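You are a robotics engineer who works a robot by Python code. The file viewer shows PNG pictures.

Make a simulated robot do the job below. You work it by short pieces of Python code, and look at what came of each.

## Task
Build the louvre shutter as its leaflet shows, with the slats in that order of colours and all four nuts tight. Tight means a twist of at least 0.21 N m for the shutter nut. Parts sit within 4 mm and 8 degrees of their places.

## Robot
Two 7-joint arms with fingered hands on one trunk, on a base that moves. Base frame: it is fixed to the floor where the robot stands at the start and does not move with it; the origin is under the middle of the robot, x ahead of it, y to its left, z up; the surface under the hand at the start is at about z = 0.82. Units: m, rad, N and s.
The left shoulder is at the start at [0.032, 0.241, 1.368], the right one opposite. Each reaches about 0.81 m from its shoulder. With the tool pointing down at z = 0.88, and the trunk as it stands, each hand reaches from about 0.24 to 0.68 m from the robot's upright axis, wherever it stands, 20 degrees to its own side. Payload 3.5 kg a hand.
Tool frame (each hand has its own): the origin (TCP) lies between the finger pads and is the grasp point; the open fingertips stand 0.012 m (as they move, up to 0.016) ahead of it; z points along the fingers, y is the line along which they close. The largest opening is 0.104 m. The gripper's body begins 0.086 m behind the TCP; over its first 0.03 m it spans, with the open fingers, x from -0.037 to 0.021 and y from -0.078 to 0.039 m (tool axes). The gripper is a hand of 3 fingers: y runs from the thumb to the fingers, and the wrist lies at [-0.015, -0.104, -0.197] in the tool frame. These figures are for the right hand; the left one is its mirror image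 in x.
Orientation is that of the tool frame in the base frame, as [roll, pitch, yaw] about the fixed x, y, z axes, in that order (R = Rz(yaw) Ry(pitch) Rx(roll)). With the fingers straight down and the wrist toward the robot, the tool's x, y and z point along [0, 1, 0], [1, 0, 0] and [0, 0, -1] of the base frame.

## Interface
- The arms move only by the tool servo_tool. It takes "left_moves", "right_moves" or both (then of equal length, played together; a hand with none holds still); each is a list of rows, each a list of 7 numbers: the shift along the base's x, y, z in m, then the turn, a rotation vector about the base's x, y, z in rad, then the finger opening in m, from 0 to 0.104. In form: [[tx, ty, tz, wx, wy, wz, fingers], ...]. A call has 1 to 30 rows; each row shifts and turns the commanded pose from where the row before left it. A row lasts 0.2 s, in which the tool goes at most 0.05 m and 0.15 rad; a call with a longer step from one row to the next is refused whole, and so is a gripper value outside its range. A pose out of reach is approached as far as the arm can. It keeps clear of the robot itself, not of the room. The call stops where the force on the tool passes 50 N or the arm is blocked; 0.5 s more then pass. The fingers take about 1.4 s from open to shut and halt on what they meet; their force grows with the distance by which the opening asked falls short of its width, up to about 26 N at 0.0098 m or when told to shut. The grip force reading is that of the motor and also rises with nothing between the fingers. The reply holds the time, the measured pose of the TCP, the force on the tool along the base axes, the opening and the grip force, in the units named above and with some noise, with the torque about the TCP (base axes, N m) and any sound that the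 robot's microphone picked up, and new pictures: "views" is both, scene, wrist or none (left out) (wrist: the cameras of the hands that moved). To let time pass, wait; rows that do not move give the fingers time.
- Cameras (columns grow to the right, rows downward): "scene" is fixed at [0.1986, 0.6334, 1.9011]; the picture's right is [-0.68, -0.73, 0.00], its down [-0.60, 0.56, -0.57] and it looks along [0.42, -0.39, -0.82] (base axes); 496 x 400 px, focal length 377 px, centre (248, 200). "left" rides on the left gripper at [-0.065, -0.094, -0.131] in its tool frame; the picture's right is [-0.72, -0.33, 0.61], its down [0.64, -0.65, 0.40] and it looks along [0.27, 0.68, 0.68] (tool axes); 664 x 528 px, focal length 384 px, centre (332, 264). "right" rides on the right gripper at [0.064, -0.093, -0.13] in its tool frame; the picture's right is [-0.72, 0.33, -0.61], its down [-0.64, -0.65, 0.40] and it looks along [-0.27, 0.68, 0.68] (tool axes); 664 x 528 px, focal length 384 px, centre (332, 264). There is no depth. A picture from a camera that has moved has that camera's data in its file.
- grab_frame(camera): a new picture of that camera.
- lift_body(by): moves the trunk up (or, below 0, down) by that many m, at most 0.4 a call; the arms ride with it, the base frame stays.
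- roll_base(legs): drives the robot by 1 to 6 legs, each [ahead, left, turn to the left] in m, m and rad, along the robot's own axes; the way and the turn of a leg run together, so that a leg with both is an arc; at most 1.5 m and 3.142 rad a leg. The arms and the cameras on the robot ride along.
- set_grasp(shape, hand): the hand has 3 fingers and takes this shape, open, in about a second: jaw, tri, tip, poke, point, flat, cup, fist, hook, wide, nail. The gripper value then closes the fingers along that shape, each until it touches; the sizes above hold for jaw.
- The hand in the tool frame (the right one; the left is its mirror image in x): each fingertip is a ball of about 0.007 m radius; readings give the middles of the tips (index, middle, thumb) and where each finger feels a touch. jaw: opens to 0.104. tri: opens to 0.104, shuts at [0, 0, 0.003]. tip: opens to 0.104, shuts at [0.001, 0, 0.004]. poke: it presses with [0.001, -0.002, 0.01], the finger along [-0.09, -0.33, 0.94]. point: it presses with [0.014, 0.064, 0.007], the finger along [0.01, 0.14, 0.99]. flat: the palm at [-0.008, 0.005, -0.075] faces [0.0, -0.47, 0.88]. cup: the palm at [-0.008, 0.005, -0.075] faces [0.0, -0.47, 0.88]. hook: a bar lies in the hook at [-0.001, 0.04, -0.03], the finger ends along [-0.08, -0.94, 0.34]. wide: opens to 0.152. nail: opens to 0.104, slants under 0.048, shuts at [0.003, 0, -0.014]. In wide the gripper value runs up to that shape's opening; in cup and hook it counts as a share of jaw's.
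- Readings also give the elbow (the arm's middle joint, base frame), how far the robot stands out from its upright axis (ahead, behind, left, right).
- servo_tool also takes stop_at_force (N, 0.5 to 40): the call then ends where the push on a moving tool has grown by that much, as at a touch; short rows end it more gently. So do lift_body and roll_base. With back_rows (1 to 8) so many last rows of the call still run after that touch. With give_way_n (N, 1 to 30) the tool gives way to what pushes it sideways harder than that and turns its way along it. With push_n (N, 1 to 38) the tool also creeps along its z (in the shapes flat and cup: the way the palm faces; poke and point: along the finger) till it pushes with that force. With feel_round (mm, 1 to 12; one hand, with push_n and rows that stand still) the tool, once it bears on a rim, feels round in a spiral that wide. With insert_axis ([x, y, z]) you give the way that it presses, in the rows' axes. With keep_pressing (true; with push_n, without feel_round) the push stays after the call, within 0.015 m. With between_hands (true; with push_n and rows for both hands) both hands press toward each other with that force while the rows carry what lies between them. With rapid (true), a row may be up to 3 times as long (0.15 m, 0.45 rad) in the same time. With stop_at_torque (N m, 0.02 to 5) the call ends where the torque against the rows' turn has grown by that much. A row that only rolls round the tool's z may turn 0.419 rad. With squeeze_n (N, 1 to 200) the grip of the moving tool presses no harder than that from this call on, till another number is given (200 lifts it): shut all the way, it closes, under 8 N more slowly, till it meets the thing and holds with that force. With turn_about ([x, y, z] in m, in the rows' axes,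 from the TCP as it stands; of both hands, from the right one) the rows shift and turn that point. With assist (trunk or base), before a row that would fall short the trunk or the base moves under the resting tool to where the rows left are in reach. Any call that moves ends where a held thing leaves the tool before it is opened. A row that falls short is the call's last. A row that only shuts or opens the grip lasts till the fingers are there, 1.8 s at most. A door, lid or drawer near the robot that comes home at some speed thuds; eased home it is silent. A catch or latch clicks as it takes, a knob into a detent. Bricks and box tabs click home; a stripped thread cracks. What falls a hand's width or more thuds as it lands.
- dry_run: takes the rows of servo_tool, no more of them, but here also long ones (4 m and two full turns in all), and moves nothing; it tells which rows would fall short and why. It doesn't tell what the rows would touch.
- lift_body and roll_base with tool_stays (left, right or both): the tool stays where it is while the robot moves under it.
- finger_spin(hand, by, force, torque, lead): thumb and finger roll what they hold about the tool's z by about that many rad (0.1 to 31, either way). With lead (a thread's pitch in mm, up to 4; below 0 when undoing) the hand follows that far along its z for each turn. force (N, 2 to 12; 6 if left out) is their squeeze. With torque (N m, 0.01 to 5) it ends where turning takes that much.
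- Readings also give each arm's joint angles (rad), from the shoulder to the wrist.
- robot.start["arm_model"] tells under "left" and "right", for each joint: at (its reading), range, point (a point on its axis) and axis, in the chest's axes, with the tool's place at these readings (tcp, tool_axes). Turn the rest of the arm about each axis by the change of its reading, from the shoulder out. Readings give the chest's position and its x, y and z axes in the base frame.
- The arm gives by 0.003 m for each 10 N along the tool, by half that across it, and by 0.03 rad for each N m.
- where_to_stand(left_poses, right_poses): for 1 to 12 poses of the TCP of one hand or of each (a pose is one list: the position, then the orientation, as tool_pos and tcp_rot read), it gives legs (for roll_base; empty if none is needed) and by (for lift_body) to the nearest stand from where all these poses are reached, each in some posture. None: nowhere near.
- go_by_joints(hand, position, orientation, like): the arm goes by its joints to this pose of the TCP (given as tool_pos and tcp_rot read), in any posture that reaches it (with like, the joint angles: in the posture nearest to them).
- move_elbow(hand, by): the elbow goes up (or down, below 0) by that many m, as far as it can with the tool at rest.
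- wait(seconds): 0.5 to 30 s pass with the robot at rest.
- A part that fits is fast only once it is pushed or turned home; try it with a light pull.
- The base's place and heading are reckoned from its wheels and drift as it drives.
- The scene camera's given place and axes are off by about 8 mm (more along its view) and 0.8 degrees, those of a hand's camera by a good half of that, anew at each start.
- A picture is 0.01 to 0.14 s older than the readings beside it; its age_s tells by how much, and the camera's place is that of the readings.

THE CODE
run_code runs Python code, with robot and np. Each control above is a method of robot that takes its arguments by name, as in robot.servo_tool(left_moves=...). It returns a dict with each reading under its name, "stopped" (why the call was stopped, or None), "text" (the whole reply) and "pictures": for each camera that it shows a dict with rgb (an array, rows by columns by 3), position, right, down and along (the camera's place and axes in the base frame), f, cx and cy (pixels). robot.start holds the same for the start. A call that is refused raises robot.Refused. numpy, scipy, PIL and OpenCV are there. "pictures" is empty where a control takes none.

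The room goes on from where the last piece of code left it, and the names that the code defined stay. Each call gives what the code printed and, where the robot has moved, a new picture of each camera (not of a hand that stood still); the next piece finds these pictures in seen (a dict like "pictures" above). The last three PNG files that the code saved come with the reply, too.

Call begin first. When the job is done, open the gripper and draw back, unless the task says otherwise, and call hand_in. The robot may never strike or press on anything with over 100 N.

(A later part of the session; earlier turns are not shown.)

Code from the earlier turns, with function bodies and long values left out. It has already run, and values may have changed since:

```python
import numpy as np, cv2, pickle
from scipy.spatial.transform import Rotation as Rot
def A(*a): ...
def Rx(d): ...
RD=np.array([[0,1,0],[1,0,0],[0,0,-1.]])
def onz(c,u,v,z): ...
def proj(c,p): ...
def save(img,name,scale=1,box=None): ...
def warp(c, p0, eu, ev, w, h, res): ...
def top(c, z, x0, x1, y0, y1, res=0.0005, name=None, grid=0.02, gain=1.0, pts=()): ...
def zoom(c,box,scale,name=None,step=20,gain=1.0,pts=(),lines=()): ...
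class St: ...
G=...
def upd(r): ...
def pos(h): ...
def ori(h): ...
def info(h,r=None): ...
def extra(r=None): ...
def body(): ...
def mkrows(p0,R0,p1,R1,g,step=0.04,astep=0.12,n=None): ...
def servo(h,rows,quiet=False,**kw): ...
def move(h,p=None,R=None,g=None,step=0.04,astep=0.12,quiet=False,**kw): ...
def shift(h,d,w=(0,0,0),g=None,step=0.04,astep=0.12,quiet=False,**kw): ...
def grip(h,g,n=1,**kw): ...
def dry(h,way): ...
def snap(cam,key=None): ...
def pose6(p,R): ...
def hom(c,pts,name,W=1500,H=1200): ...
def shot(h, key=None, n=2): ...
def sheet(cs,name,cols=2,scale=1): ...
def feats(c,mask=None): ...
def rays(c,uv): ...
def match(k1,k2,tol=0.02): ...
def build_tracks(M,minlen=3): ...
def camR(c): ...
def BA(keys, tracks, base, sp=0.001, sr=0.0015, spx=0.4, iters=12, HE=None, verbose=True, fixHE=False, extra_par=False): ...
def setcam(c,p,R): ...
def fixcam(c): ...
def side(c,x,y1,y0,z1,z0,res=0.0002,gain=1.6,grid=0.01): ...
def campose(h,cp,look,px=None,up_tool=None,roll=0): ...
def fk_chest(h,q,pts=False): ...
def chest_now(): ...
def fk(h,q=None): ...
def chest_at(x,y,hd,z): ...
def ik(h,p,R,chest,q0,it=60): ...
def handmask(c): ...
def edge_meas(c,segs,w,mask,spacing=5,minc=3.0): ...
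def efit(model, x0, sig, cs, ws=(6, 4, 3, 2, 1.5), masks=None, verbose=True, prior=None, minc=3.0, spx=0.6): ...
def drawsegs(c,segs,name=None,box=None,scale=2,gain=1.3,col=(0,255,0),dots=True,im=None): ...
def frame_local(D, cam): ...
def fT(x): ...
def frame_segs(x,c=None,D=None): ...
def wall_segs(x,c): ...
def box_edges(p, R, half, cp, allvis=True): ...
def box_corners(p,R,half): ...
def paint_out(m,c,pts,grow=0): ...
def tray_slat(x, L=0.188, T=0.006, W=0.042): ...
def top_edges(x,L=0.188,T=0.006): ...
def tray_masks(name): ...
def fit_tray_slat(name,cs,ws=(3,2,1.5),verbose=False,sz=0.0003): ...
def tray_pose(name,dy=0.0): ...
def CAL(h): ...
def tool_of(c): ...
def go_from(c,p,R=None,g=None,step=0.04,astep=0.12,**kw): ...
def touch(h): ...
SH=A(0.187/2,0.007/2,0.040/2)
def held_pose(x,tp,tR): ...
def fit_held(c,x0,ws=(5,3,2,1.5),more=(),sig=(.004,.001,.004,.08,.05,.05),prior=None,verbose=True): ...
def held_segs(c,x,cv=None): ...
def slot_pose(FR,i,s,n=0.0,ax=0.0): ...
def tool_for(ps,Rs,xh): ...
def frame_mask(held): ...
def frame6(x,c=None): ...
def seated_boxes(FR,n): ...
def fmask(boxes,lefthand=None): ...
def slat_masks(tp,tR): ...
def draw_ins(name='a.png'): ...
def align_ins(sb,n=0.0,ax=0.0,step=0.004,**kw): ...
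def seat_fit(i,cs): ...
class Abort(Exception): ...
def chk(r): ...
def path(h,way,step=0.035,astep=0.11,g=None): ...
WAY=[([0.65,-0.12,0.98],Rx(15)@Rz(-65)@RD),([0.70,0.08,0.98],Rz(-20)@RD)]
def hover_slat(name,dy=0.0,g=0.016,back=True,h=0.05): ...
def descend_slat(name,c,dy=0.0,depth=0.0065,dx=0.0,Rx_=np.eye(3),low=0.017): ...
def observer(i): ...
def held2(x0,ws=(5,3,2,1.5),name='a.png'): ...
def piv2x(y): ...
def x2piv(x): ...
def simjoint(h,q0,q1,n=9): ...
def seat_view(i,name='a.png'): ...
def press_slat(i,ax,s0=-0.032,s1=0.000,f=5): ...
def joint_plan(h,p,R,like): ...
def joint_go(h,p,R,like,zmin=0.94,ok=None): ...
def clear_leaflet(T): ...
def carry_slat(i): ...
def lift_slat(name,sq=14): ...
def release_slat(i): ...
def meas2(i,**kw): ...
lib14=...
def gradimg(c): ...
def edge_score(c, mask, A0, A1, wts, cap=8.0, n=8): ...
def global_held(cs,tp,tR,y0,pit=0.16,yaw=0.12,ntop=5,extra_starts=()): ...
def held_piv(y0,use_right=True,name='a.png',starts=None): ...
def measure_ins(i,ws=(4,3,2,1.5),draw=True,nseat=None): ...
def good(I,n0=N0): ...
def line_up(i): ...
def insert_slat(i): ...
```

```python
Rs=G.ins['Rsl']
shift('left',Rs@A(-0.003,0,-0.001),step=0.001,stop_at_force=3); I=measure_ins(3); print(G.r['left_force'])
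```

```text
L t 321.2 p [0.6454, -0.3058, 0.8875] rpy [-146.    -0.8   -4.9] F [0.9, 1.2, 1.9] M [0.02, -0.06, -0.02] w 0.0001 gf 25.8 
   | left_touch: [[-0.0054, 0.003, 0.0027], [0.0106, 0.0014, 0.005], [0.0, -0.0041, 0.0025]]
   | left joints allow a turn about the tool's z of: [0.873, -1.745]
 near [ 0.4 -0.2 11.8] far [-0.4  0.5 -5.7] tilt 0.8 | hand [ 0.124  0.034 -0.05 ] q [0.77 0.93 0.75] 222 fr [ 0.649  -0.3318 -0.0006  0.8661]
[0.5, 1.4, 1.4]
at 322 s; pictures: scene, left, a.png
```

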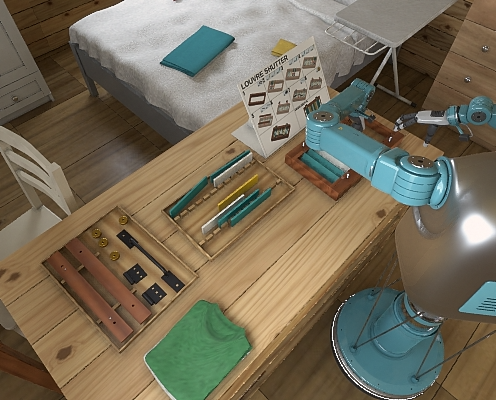

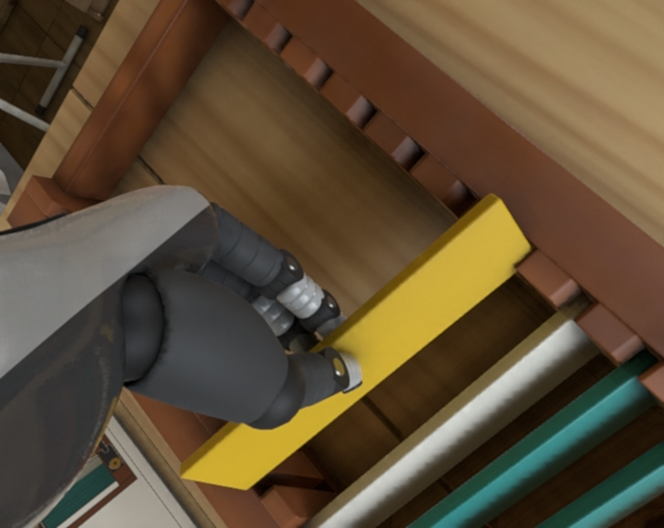

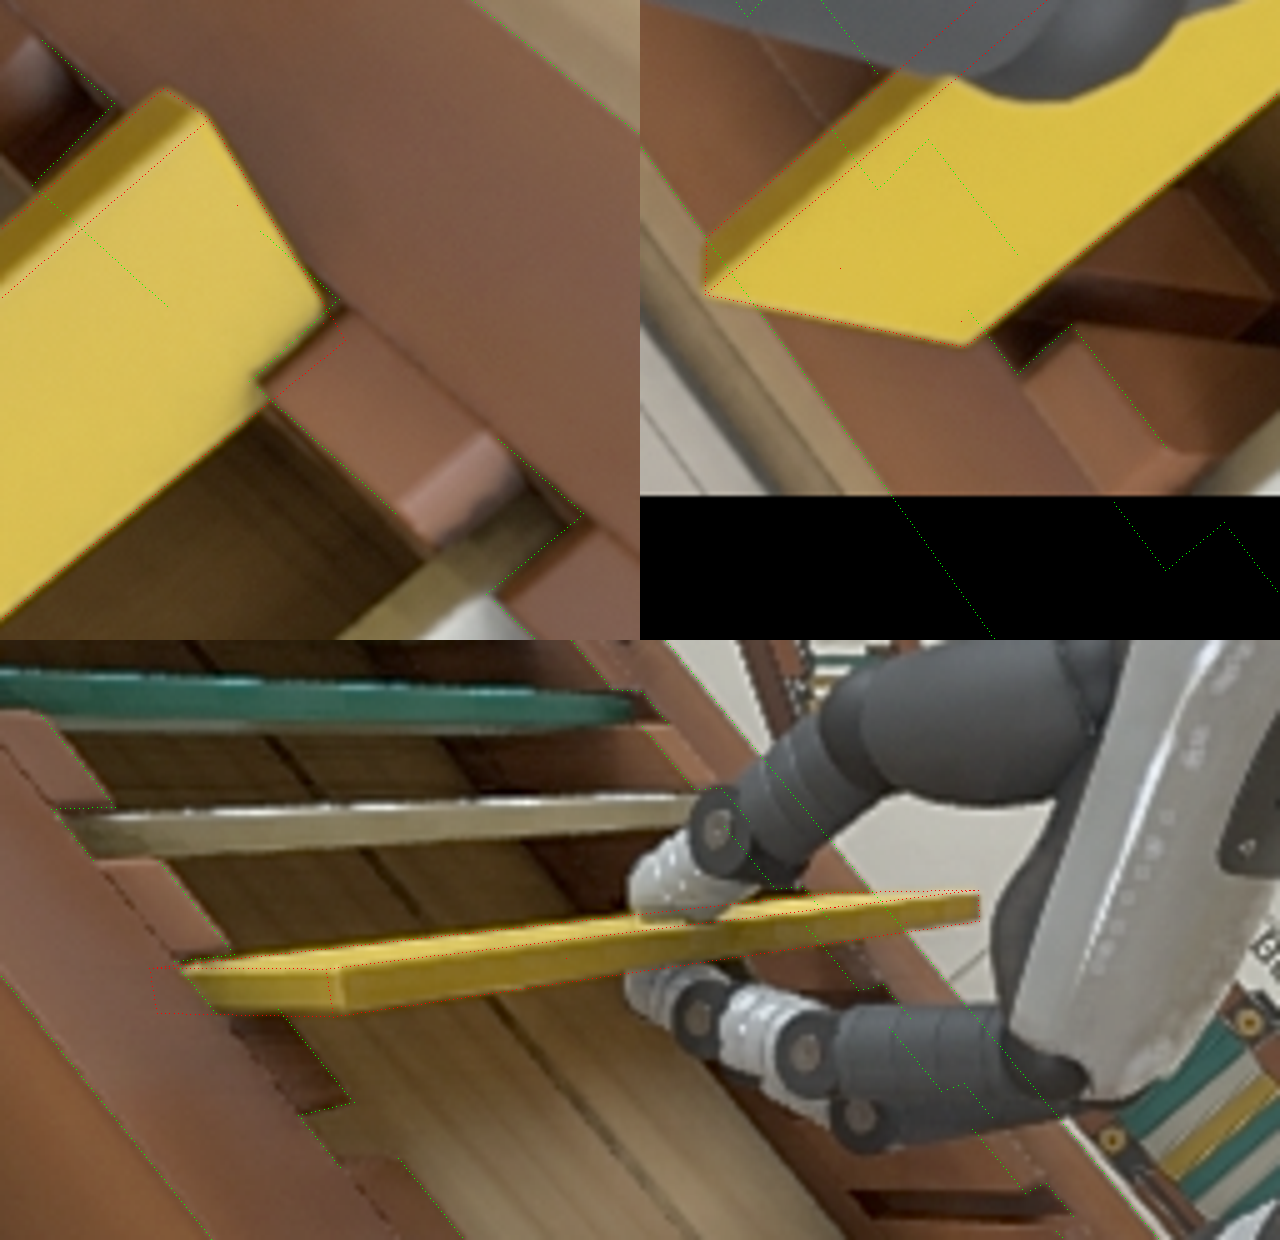

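```python
shift('left',Rs@A(0,-0.0013,0),step=0.001,stop_at_force=4); I=measure_ins(3); print(G.r['left_force'],G.r['left_moment'])
```

```text
L t 323.1 p [0.6463, -0.3046, 0.8898] rpy [-146.2   -0.7   -4.7] F [0.7, -0.2, -1.4] M [0.0, -0.02, 0.01] w 0.0001 gf 26.0 
   | left_touch: [[-0.0062, 0.0033, 0.0041], [0.011, 0.0017, 0.0039], [-0.0001, -0.0039, 0.0032]]
   | left joints allow a turn about the tool's z of: [1.047, -1.745]
 near [-1.  -2.1  5.9] far [-1.1 -1.5 -1. ] tilt 1.0 | hand [ 0.126 -0.021 -0.054] q [0.77 0.93 0.78] 217 fr [ 0.6487 -0.3316  0.0001  0.8662]
[0.5, 0.6, 0.4] [-0.02, 0.01, 0.01]
at 324 s; pictures: scene, a.png
```

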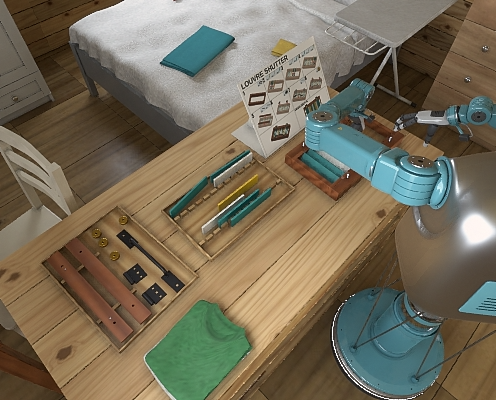

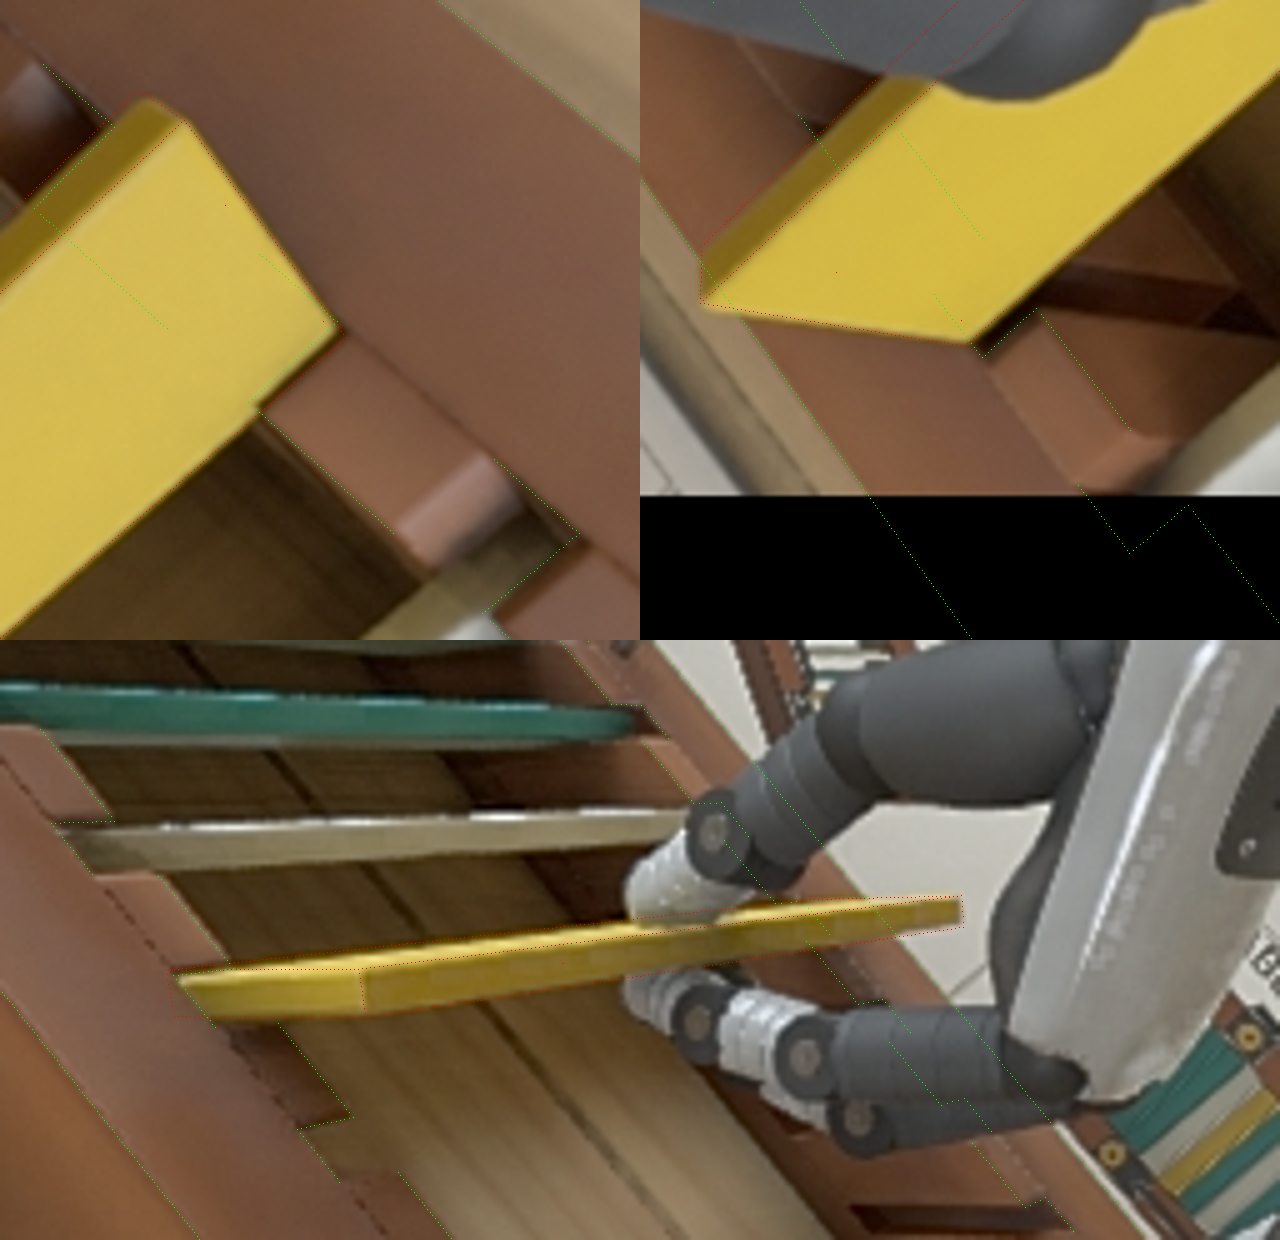

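```python
align_ins(0.003,n=-0.0005,ax=-0.0006,step=0.002,stop_at_force=4,quiet=True)
shift('left',Rs@A(0,0,0.010),step=0.002,stop_at_force=4); I=measure_ins(3); print(G.r['left_force'],G.r['left_moment'])
```

```text
L t 326.4 p [0.6481, -0.2995, 0.8822] rpy [-147.4    1.    -3.3] F [1.1, 1.1, 1.4] M [0.02, 0.01, -0.01] w 0.0001 gf 26.1 
   | left_touch: [[-0.0065, 0.0042, 0.0034], [0.0103, 0.0012, 0.0039], [-0.0003, -0.0038, 0.0032]]
   | left joints allow a turn about the tool's z of: [0.873, -1.745]
 near [-1.4 -1.2  9.9] far [-1.4 -1.3 14.9] tilt 1.8 | hand [ 0.158 -0.048 -0.058] q [0.71 0.93 0.76] 210 fr [ 0.649  -0.3316 -0.0005  0.8666]
[1.6, 0.0, 1.9] [0.07, -0.01, 0.02]
at 327 s; pictures: scene, left, a.png
```

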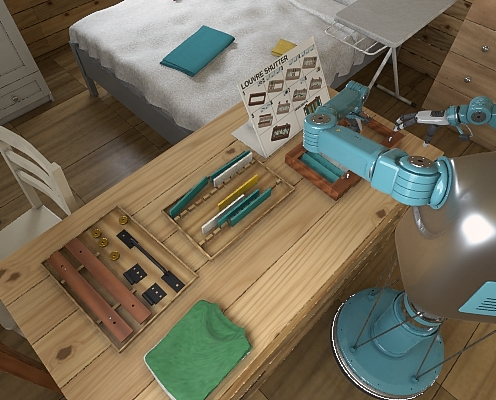

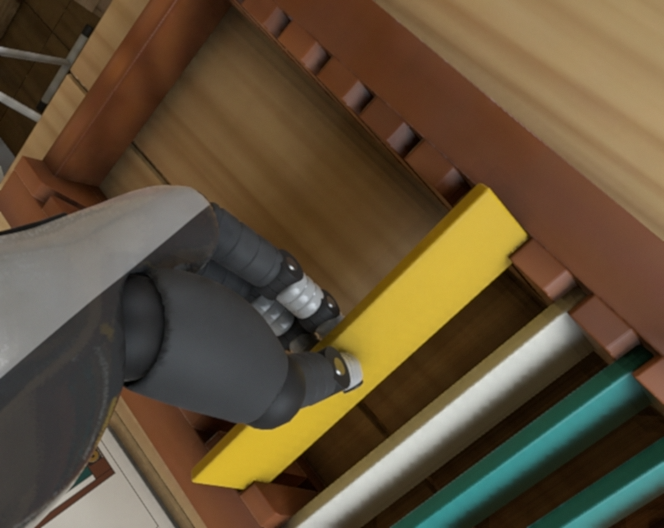

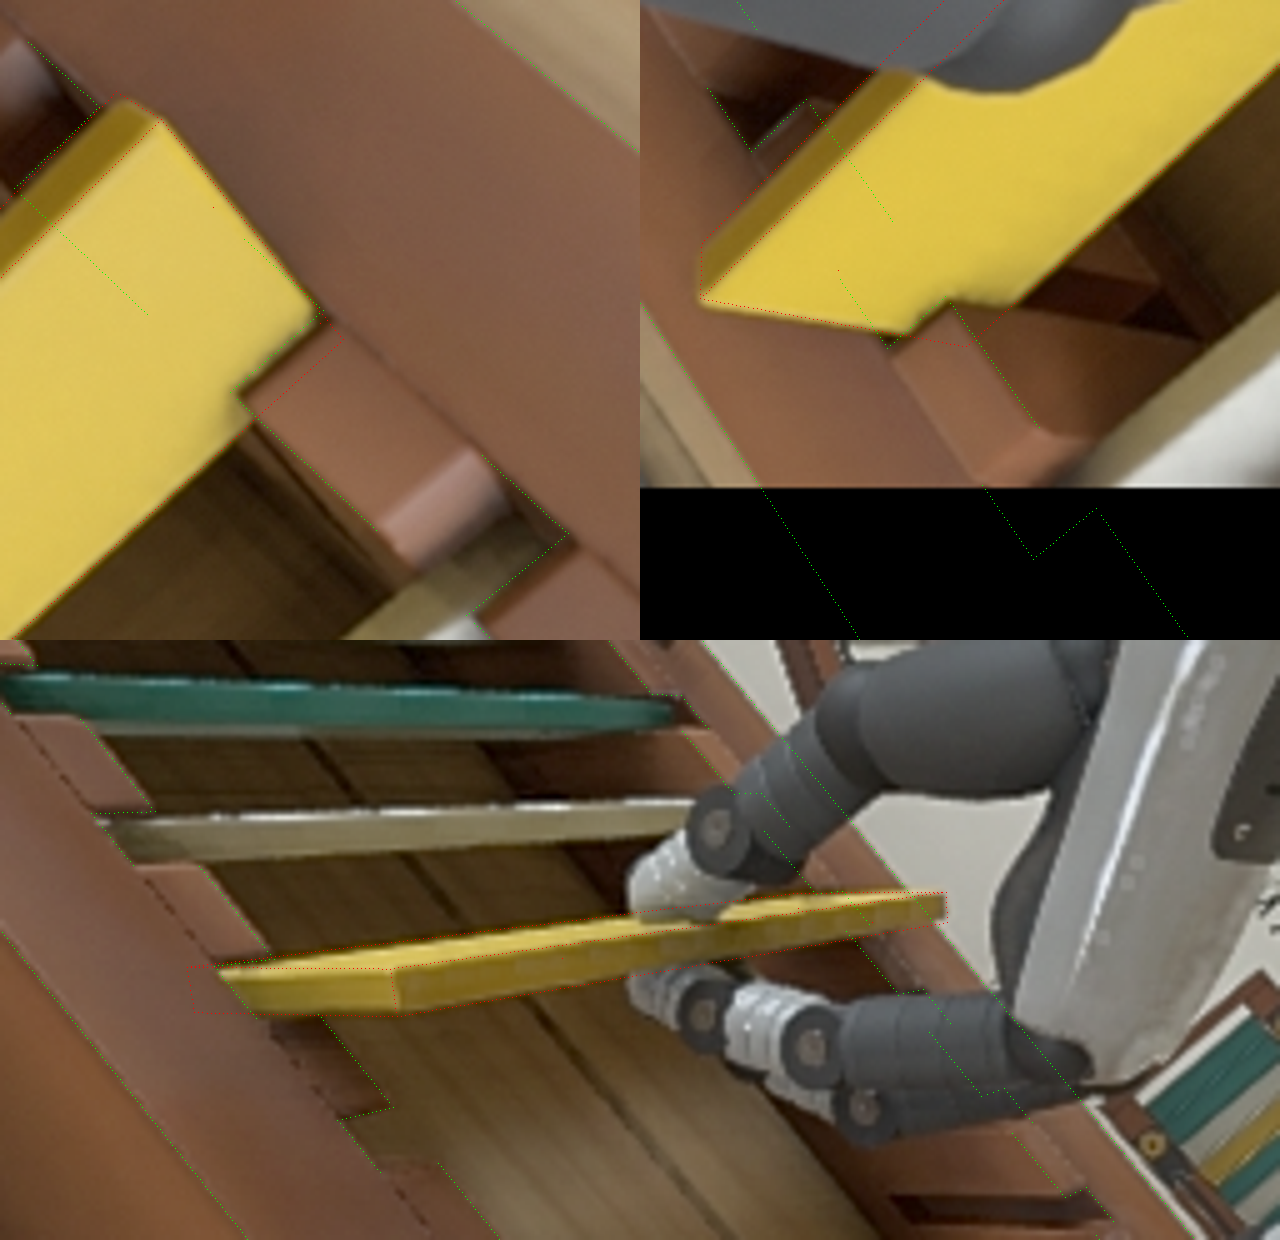

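```python
lib15=r'''
N0=-0.0005; AX0=-0.0004
def meanF(h='left',t=0.6):
    r=upd(robot.wait(seconds=t)); return A(r[h+'_mean force'])
def slide_home(sb,end=0.0415):
    Rs=G.ins['Rsl']; n=int(np.ceil((end-sb)/0.011))
    for k in range(n):
        F=Rs.T@(meanF()-A(0,0,-0.3)); lat=np.clip(np.where(np.abs(F[:2])>0.5,F[:2]*0.0005,0),-0.001,0.001); print('  F slot axes',np.round(F,1))
        r=shift('left',Rs@A(lat[0],lat[1],(end-sb)/n),step=0.003,stop_at_force=4.5,quiet=True)
        if r['stopped']:
            if k<n-1: raise Abort('stuck on the way')
            break
    info('left')
def good(I): return min(I['near'][1],I['far'][1])>N0-0.0007 and max(I['near'][1],I['far'][1])<N0+0.0008 and abs(I['bot'][0]-AX0)<0.0007 and abs(I['near'][2]-I['far'][2])<0.003 and abs(I['e'][0])<0.045 and I['q'][2]>0.72 and min(I['q'])>0.6
def line_up(i):
    measure_ins(i,draw=False)
    for k in range(8):
        chk(align_ins(-0.012 if k==0 else -0.008,n=N0,ax=AX0,quiet=True)); I=measure_ins(i,draw=False)
        if I['q'][2]<0.66: draw_ins(); raise Abort('poor fit')
        if k>0 and good(I): draw_ins(); return True
    draw_ins(); raise Abort('not lined up')
def insert_slat(i):
    I=G.ins; r=shift('left',I['Rsl']@(A(AX0,N0,0.011)-I['bot']),step=0.002,stop_at_force=3.5,quiet=True); I=measure_ins(i)
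    if min(I['near'][2],I['far'][2])<0.007: raise Abort('an end is not in')
    slide_home(I['bot'][2])
'''
open('lib15.py','w').write(lib15); exec(lib15)
slide_home(I['bot'][2]); release_slat(3)
```

```text
F slot axes [ 2.  -1.8 -1. ]
  F slot axes [ 0.1 -0.1 -0.2]
  F slot axes [-0.2 -1.1 -0.2]
L t 332.7 p [0.6471, -0.2789, 0.8584] rpy [-147.4    0.9   -3.3] F [-3.4, -0.4, 1.2] M [0.0, 0.02, -0.01] w 0.0001 gf 26.4
at 337 s; pictures: scene, left, b.png
```

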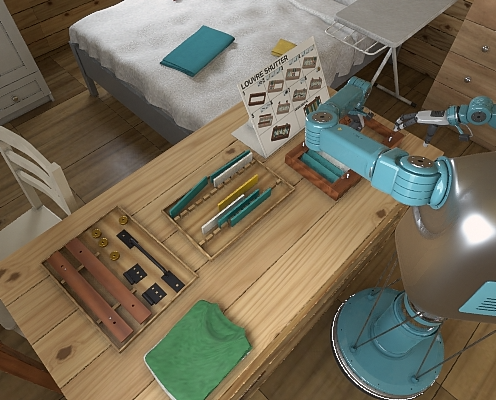

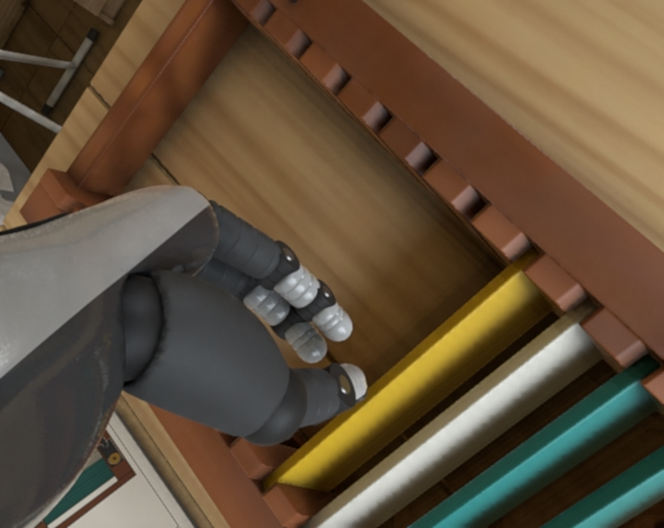

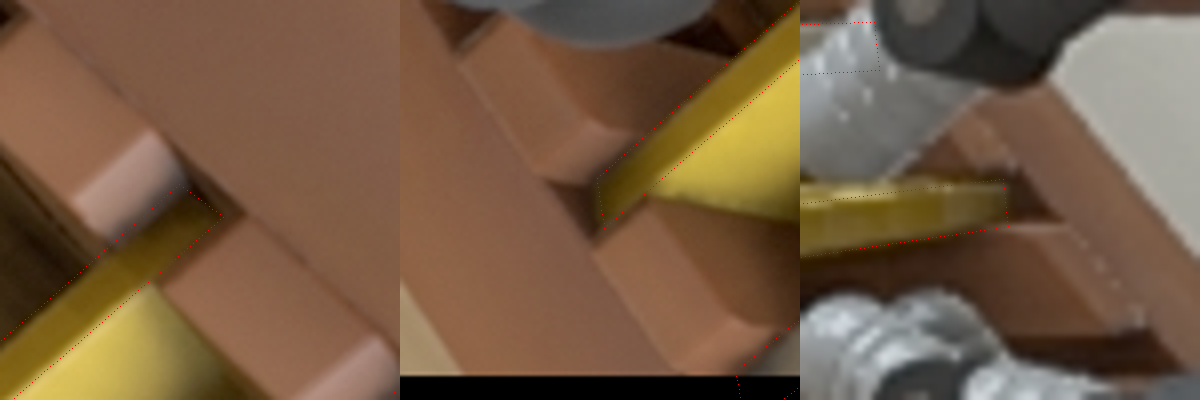

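```python
p,R=tray_pose('T6'); r=dry('left',WAY+[(p+[0,0,0.05],R),(p+[0,0,-0.007],R),(p+[0,0,0.08],R)])
if 'every row' in r['text']:
    c=hover_slat('T6'); c=descend_slat('T6',c); extra(); lift_slat('T6',sq=200)
```

```text
every row is in reach
left fingertips at the last pose, as now bent (base frame): [[0.891, 0.242, 0.945], [0.888, 0.258, 0.945], [0.863, 0.243, 0.946]]
T6 [0.8785 0.246  0.1705 0.8684] moved [ 1.8 -0.1 -2.9 -0.3] q 0.84 [1.492, 1.803, -1.955, 0.997, 1.751, -0.497, 0.298] [0.5159, 0.2079, 1.2235]
 low hover err [  3.1   1.1 -17.3]
 astride [0.6 0.3 6.1] slat moved [-0.4 -0.7  0.1 -0.5]
   | left_mean force: [0.06, 0.31, -0.14]
   | right_mean force: [0.0, -0.12, -0.41]
 grip 0.0033 25.8 ['left_touch: [[-0.0069, 0.0017, 0.0032], [0.0099, 0.0015, 0.0042], [-0.0005, -0.0052, 0.0027]]']
 piv [-0.0003  0.0006  0.0104  0.0575  0.003  -0.065 ] q 0.90 score 170 bottom ends [0.897  0.1555 0.9077] [0.8534 0.3374 0.9101]
at 351 s; pictures: scene, left, a.png
```

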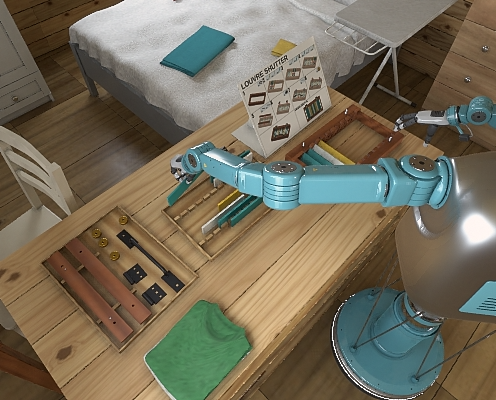

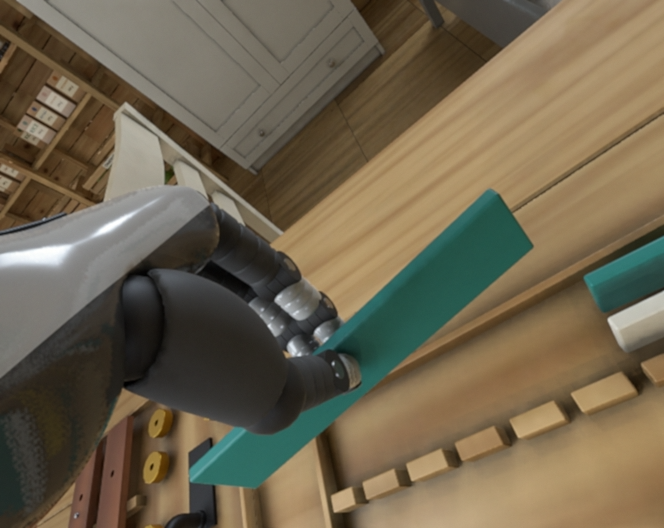

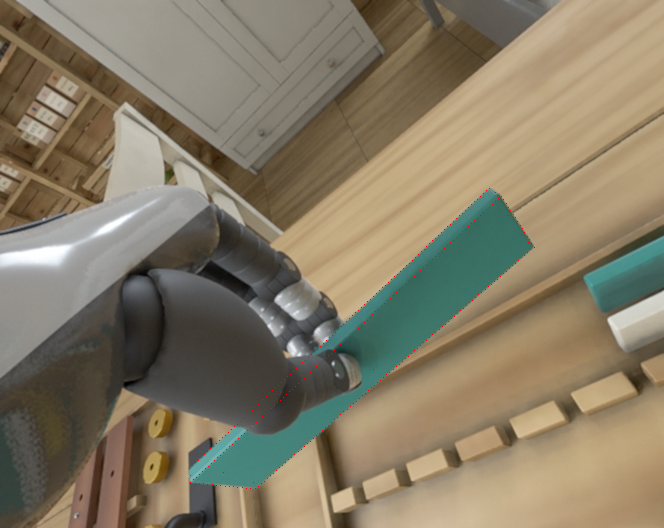

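```python
carry_slat(4); line_up(4); insert_slat(4); release_slat(4)
```

```text
joints [1.489, 1.131, -1.382, 1.772, 1.45, -1.482, 0.012] elbow [0.6123, 0.0326, 1.2066]
 piv [ 0.0003  0.0005  0.0106  0.0735 -0.0145 -0.0226] q 0.76 score 212 bottom ends [ 0.5527 -0.3339  0.884 ] [ 0.7397 -0.3312  0.8819]
 near [ -2.    1.1 -23.6] far [ -2.1   0.2 -20.7] tilt 1.0 | hand [ 0.077 -0.012 -0.024] q [0.87 0.9  0.82] 212 fr [ 0.6483 -0.3315  0.0007  0.8662]
 near [  0.6  -2.9 -14.7] far [  0.6  -1.6 -14.5] tilt 1.4 | hand [ 0.103 -0.015 -0.021] q [0.81 0.9  0.84] 227 fr [ 0.6489 -0.3316 -0.0013  0.8654]
 near [-0.6  0.2 -8.5] far [-0.6  0.  -8.5] tilt 0.0 | hand [ 0.104 -0.015 -0.021] q [0.82 0.9  0.82] 235 fr [ 0.6486 -0.3322 -0.0001  0.8661]
 near [ 0.3 -1.  12.4] far [ 0.3 -1.3 11.8] tilt 0.3 | hand [ 0.109 -0.012 -0.021] q [0.76 0.9  0.84] 201 fr [ 0.6491 -0.331   0.0004  0.8666]
  F slot axes [-0.3 -0.3  0. ]
  F slot axes [ 0.2 -0.2  0.2]
  F slot axes [-2.7 -0.3 -1. ]
L t 371.9 p [0.649, -0.3122, 0.8608] rpy [-146.    -0.1   -1.5] F [-1.0, -2.7, 0.1] M [-0.01, 0.0, 0.06] w 0.0018 gf 26.2
at 377 s; pictures: scene, right, left, a.png, b.png
```

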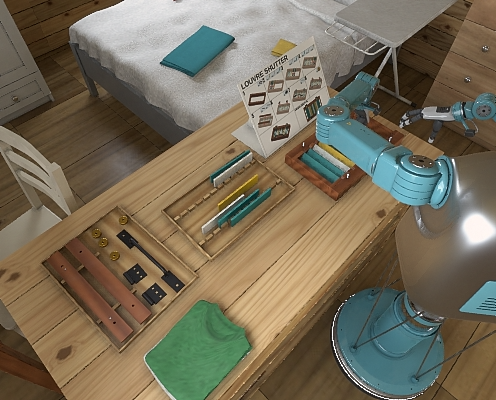

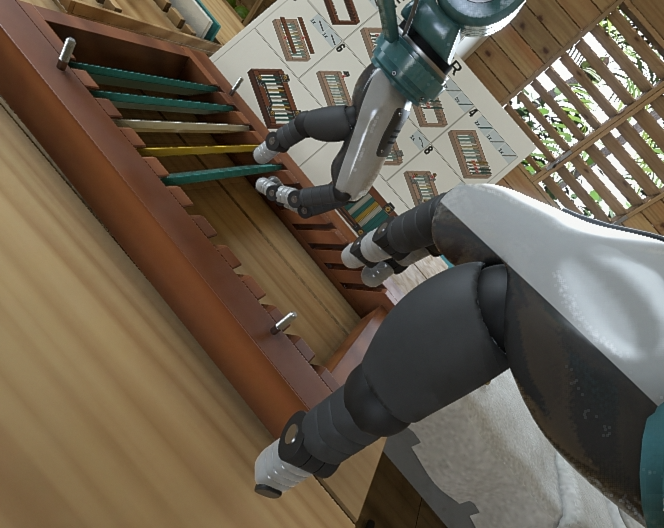

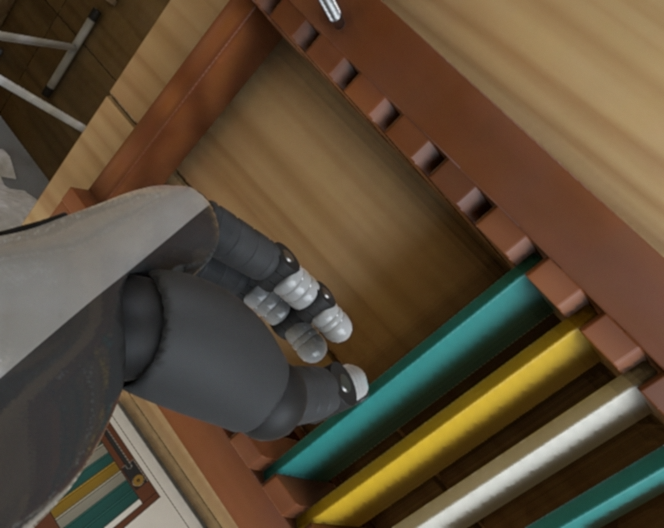

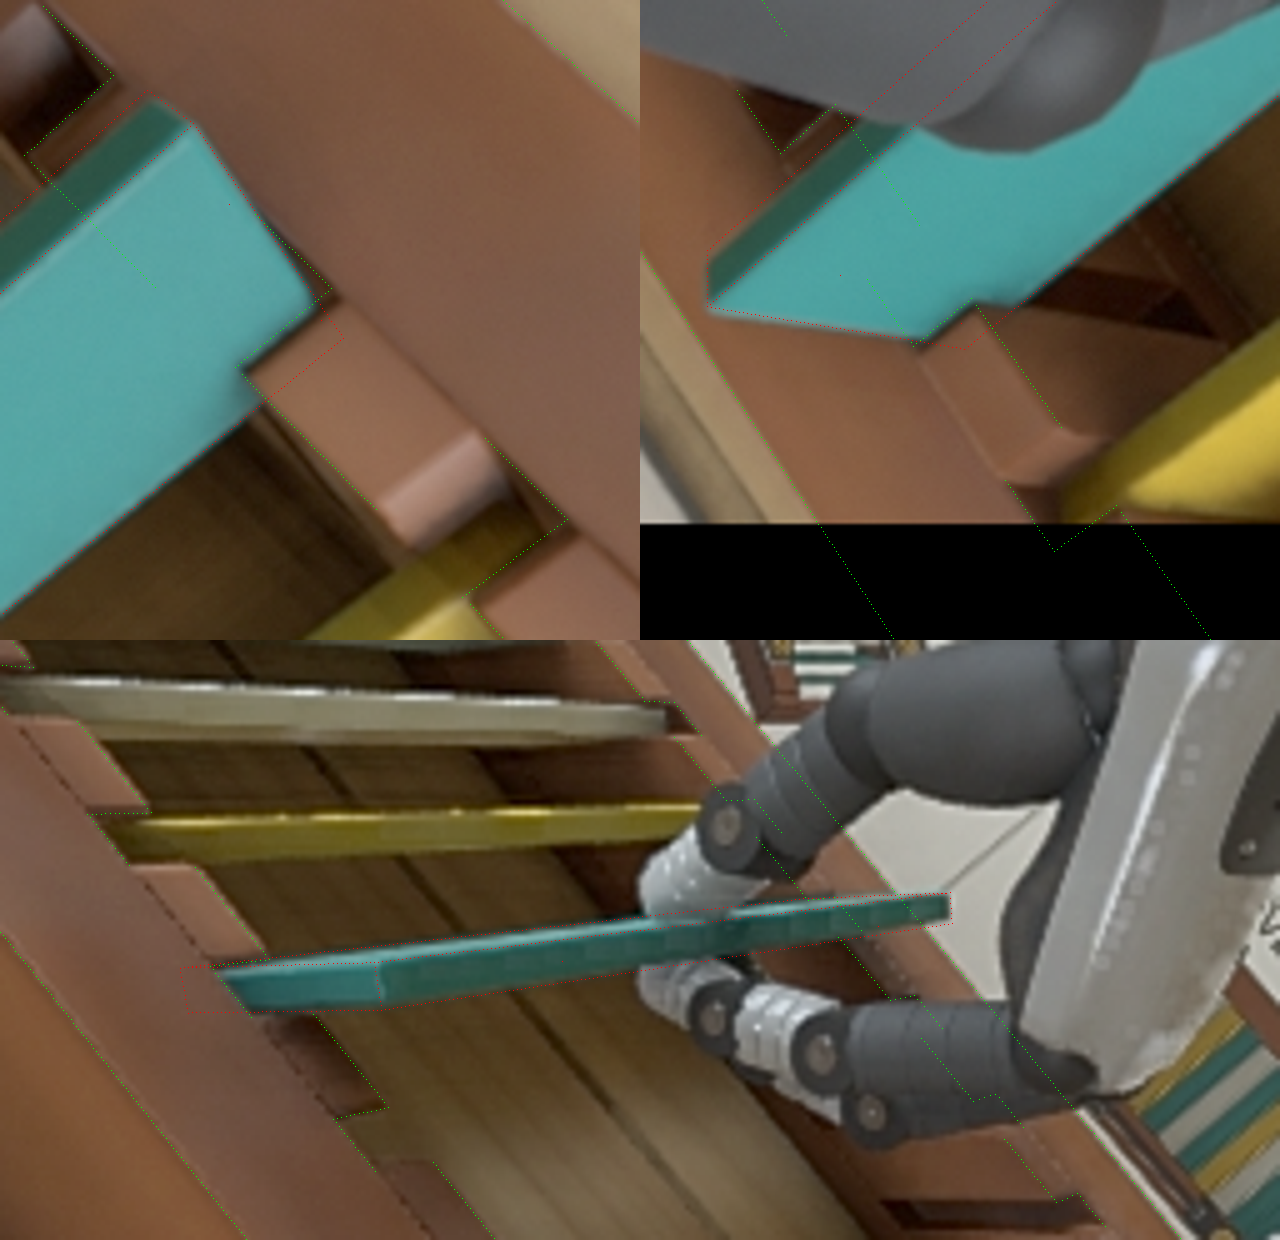

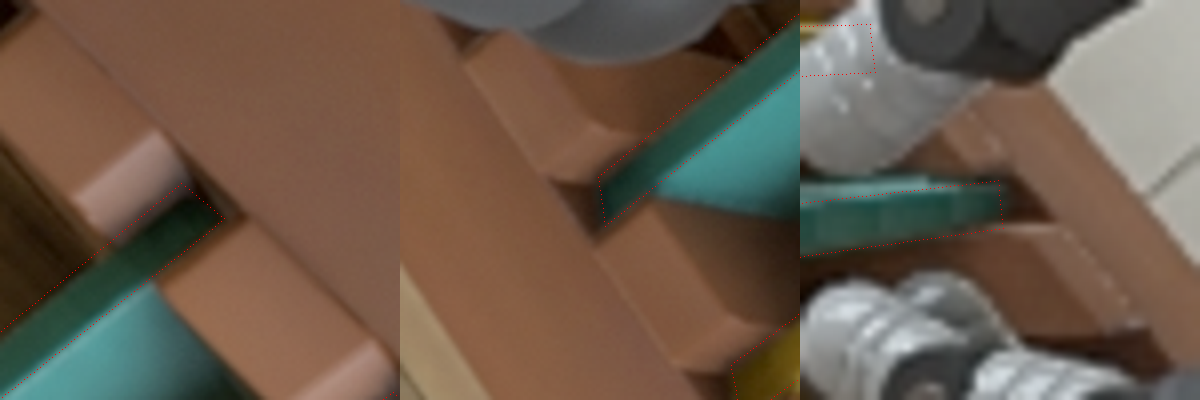

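```python
c=hover_slat('W2',dy=0.058,g=0.015)
def observer_tray(look=[0.68,0.14,0.86]):
    pr,Rr=campose('right',[0.37,-0.26,1.04],look,px=(250,170)); path('right',[(pr,Rr)])
observer_tray(); c=shot('left')
c=descend_slat('W2',c,dy=0.058,depth=0.006); extra()
for k in ('T2','Y1'): print(k,(fit_tray_slat(k,[c])-G.slats[k])*1000)
```

```text
W2 [0.7425 0.2071 0.0213 0.8678] moved [ 0.2 -0.8 -0.7 -0.2] q 0.97 [1.517, 2.278, -1.962, 1.553, 1.539, -0.426, 0.241] [0.3902, 0.276, 1.2465]
 low hover err [  0.9  -0.1 -18.7]
 astride [57.5 -0.2  8.3] slat moved [-0.5  0.7  1.   0.3]
   | left_mean force: [0.08, 0.21, 0.25]
   | right_mean force: [-0.01, 0.12, 0.26]
T2 [-0.6789 -0.5021 -0.4512  0.3037]
Y1 [-0.2816 -0.1054 -1.1866  0.1618]
at 389 s; pictures: scene, right, left
```

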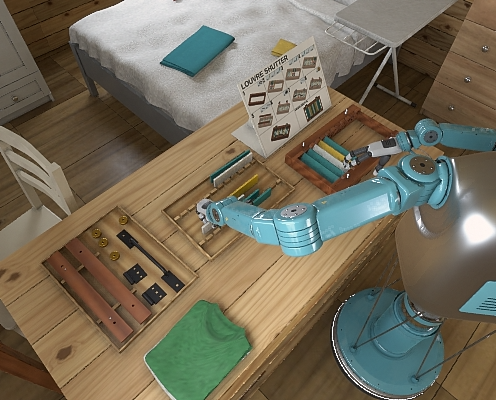

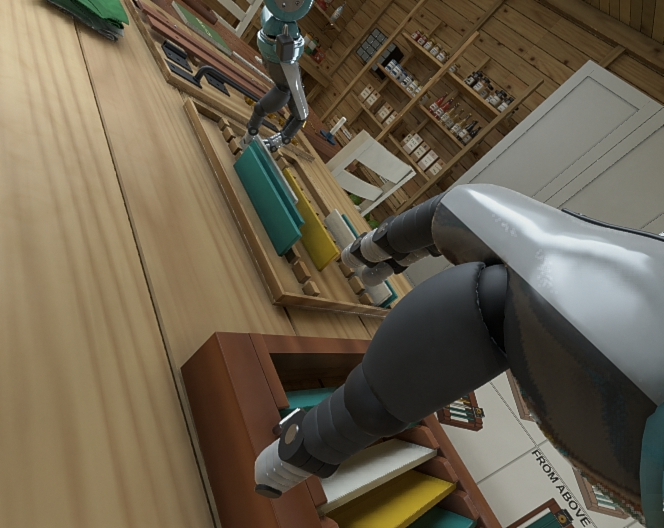

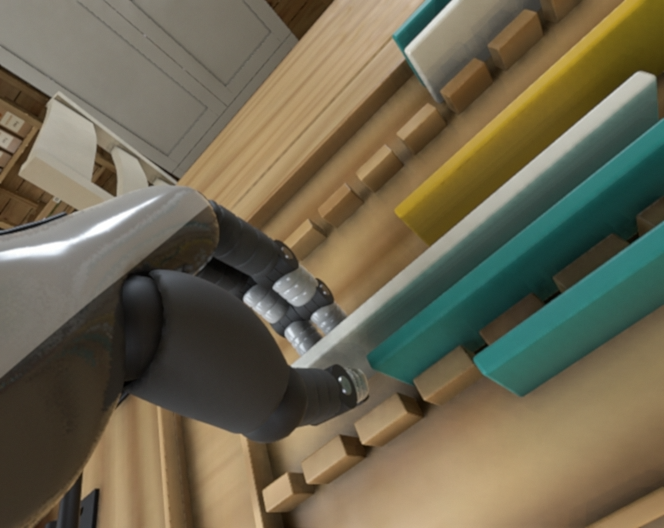

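```python
G.y0=x2piv(G.xh); G.y0[1]=0; G.y0[3:]=[0.04,0,0]
grip('left',0.0,1,squeeze_n=200,quiet=True); print(touch('left'))
chk(shift('left',[0.005,0,0.002],step=0.002,quiet=True,stop_at_force=5)); y=held_piv(G.y0,use_right=False,name='b.png')
ps,Rs_=held_pose(G.xh,*tool_of(G.cl)); xe=(ps+Rs_@A(-SH[0],0,0))[0]; print('far end x',xe)
assert 0.741<xe<0.762
chk(shift('left',[0,0,0.015],step=0.005,quiet=True,stop_at_force=5)); chk(shift('left',[0,0,0.055],step=0.018,quiet=True)); y=held_piv(G.y0)
del G.slats['W2']
for k in ('T2','Y1','T1'): print(k,(fit_tray_slat(k,[G.cl])-G.slats[k])*1000)
```

```text
['left_touch: [[-0.0076, 0.0039, 0.004], [0.011, 0.0048, 0.0029], [-0.0002, -0.0024, 0.0033]]']
 piv [-0.0575  0.0001  0.0064  0.0889 -0.0477  0.0869] q 0.90 score 144 bottom ends [0.7319 0.1136 0.8407] [0.7445 0.2999 0.8303]
far end x 0.7337620616243408
Traceback (most recent call last):
  File "code76", line 6, in <module>
    assert 0.741<xe<0.762
           ^^^^^^^^^^^^^^
AssertionError
at 392 s; pictures: scene, left, b.png
```

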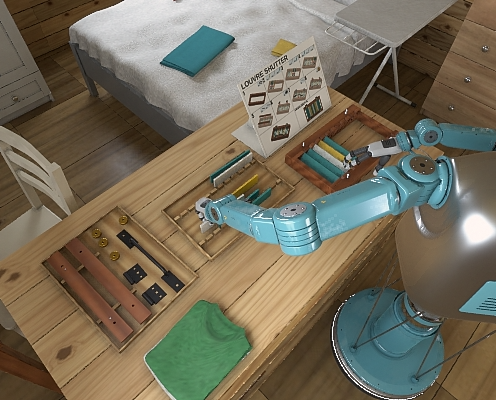

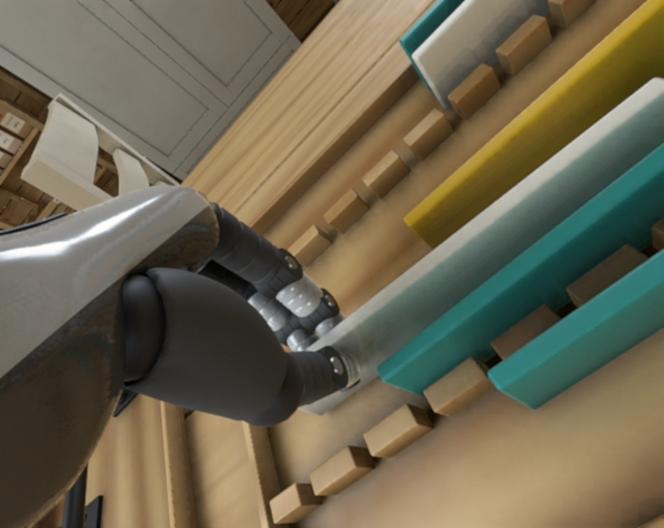

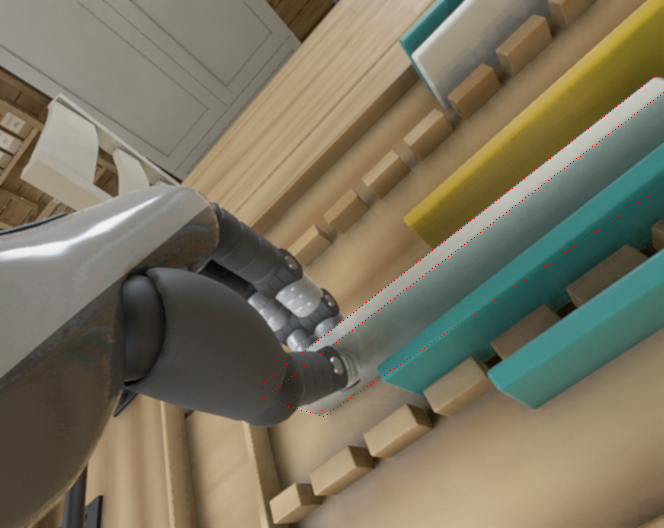

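```python
cl=G.cl; print(onz(cl,657,77,0.868))
cr=shot('right'); u,v=proj(cr,[0.745,0.114,0.868]); zoom(cr,(u-60,v-80,u+60,v+60),7,'a.png',step=0,pts=[A(0.745,0.114,0.868),A(0.734,0.114,0.880)])
```

```text
[0.7475 0.1131 0.868 ]
at 392 s; pictures: scene, a.png
```

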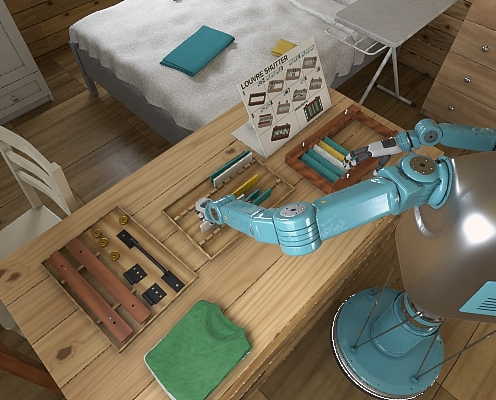

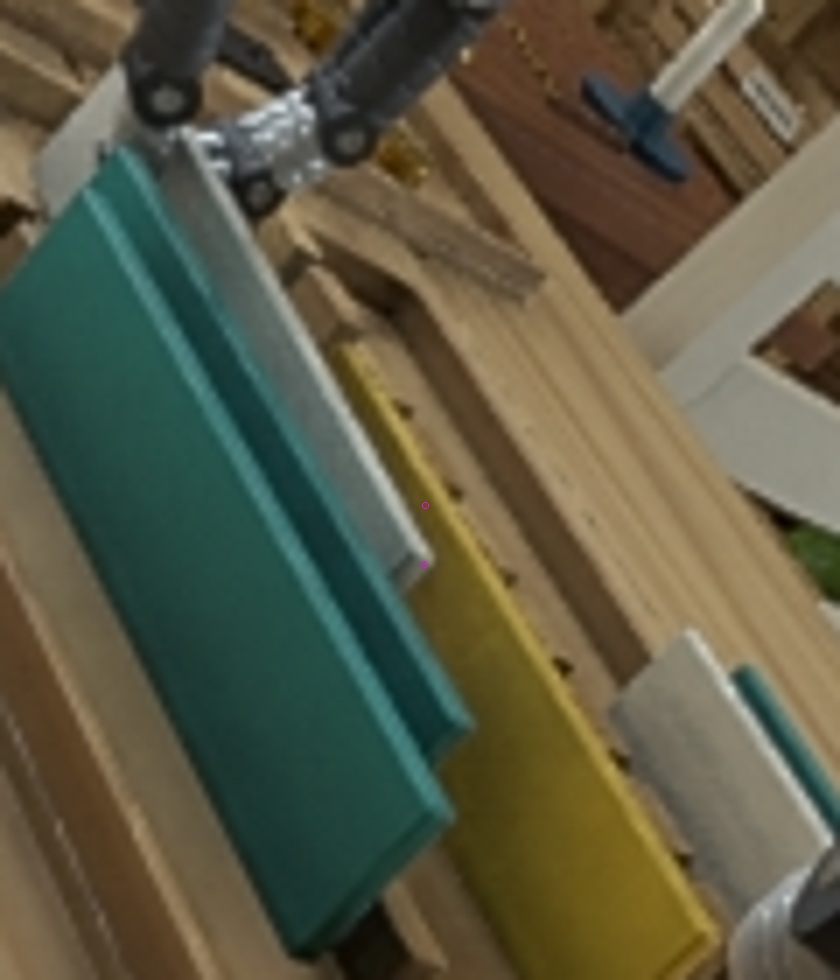

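```python
lib16=r'''
def over_table(xy=(0.59,0.15)):
    y=held_piv(G.y0,name='b.png')
    pt,Rt=tool_for(A(xy[0],xy[1],0.821+0.02+0.075),RD,G.xh); path('left',[(pt,Rt)],step=0.018,astep=0.05)
    pt,Rt=tool_for(A(xy[0],xy[1],0.821+0.02+0.02),RD,G.xh); path('left',[(pt,Rt)],step=0.012)
    y=held_piv(G.y0,name=None)
    pt,Rt=tool_for(A(xy[0],xy[1],0.821+0.02+0.010),RD,G.xh); chk(go_from(G.cl,pt,Rt,step=0.005,astep=0.03,quiet=True))
    y=held_piv(G.y0); ps,Rs=held_pose(G.xh,*tool_of(G.cl)); e=Rot.from_matrix(RD.T@Rs).as_rotvec(); print(' off upright',np.degrees(e))
    if abs(e[0])>0.06 or abs(e[1])>0.04: raise Abort('not upright')
def set_down(name):
    ps,Rs=held_pose(G.xh,*tool_of(G.cl))
    shift('left',[0,0,-(ps[2]-0.841)-0.004],step=0.002,stop_at_force=2.5,quiet=True)
    y=held_piv(G.y0,name='b.png'); ps,Rs=held_pose(G.xh,*tool_of(G.cl))
    if abs(ps[2]-0.841)>0.0025: raise Abort('not on the table')
    grip('left',0.014,1,quiet=True); c=shot('left'); cr=shot('right')
    G.slats[name]=A(ps[0],ps[1],np.arctan2(-Rs[0,0],Rs[1,0]),0.861)
    x=fit_tray_slat(name,[c,cr],ws=(4,3,2,1.5),sz=0.001,verbose=True); G.slats[name]=x
    if abs(x[3]-0.861)>0.002 or np.mean(np.abs(G.lastfit[1])<0.7)<0.7: raise Abort('does it stand?')
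    grip('left',0.02,quiet=True); chk(shift('left',[0,0,0.025],step=0.008,quiet=True)); return shot('left')
'''
open('lib16.py','w').write(lib16); exec(lib16)
chk(shift('left',[0.002,0,0.015],step=0.005,quiet=True,stop_at_force=5)); chk(shift('left',[0,0,0.055],step=0.018,quiet=True))
del G.slats['W2']
c=shot('left')
for k in ('T2','Y1','T1'): print(k,(fit_tray_slat(k,[c])-G.slats[k])*1000)
over_table()
```

```text
T2 [-0.8006  0.365  -2.1036 -0.1079]
Y1 [-0.2115  0.4915 -0.8554 -0.0004]
T1 [-0.5954  0.1852 -2.7523 -0.1484]
 piv [-0.0573  0.0004  0.006   0.0417  0.0094  0.0409] q 0.91 score 217 bottom ends [0.741  0.1152 0.9044] [0.7456 0.3022 0.9052]
 piv [-0.0576  0.0007  0.0074  0.034   0.0508  0.006 ] q 0.84 score 244 bottom ends [0.5966 0.0581 0.8333] [0.5902 0.2448 0.8419]
 piv [-0.0576  0.0008  0.0076  0.0348  0.0504  0.0065] q 0.97 score 267 bottom ends [0.5926 0.0568 0.8314] [0.5909 0.2438 0.8306]
 off upright [ 0.192  -0.2606 -0.5204]
at 403 s; pictures: scene, left, b.png, a.png
```

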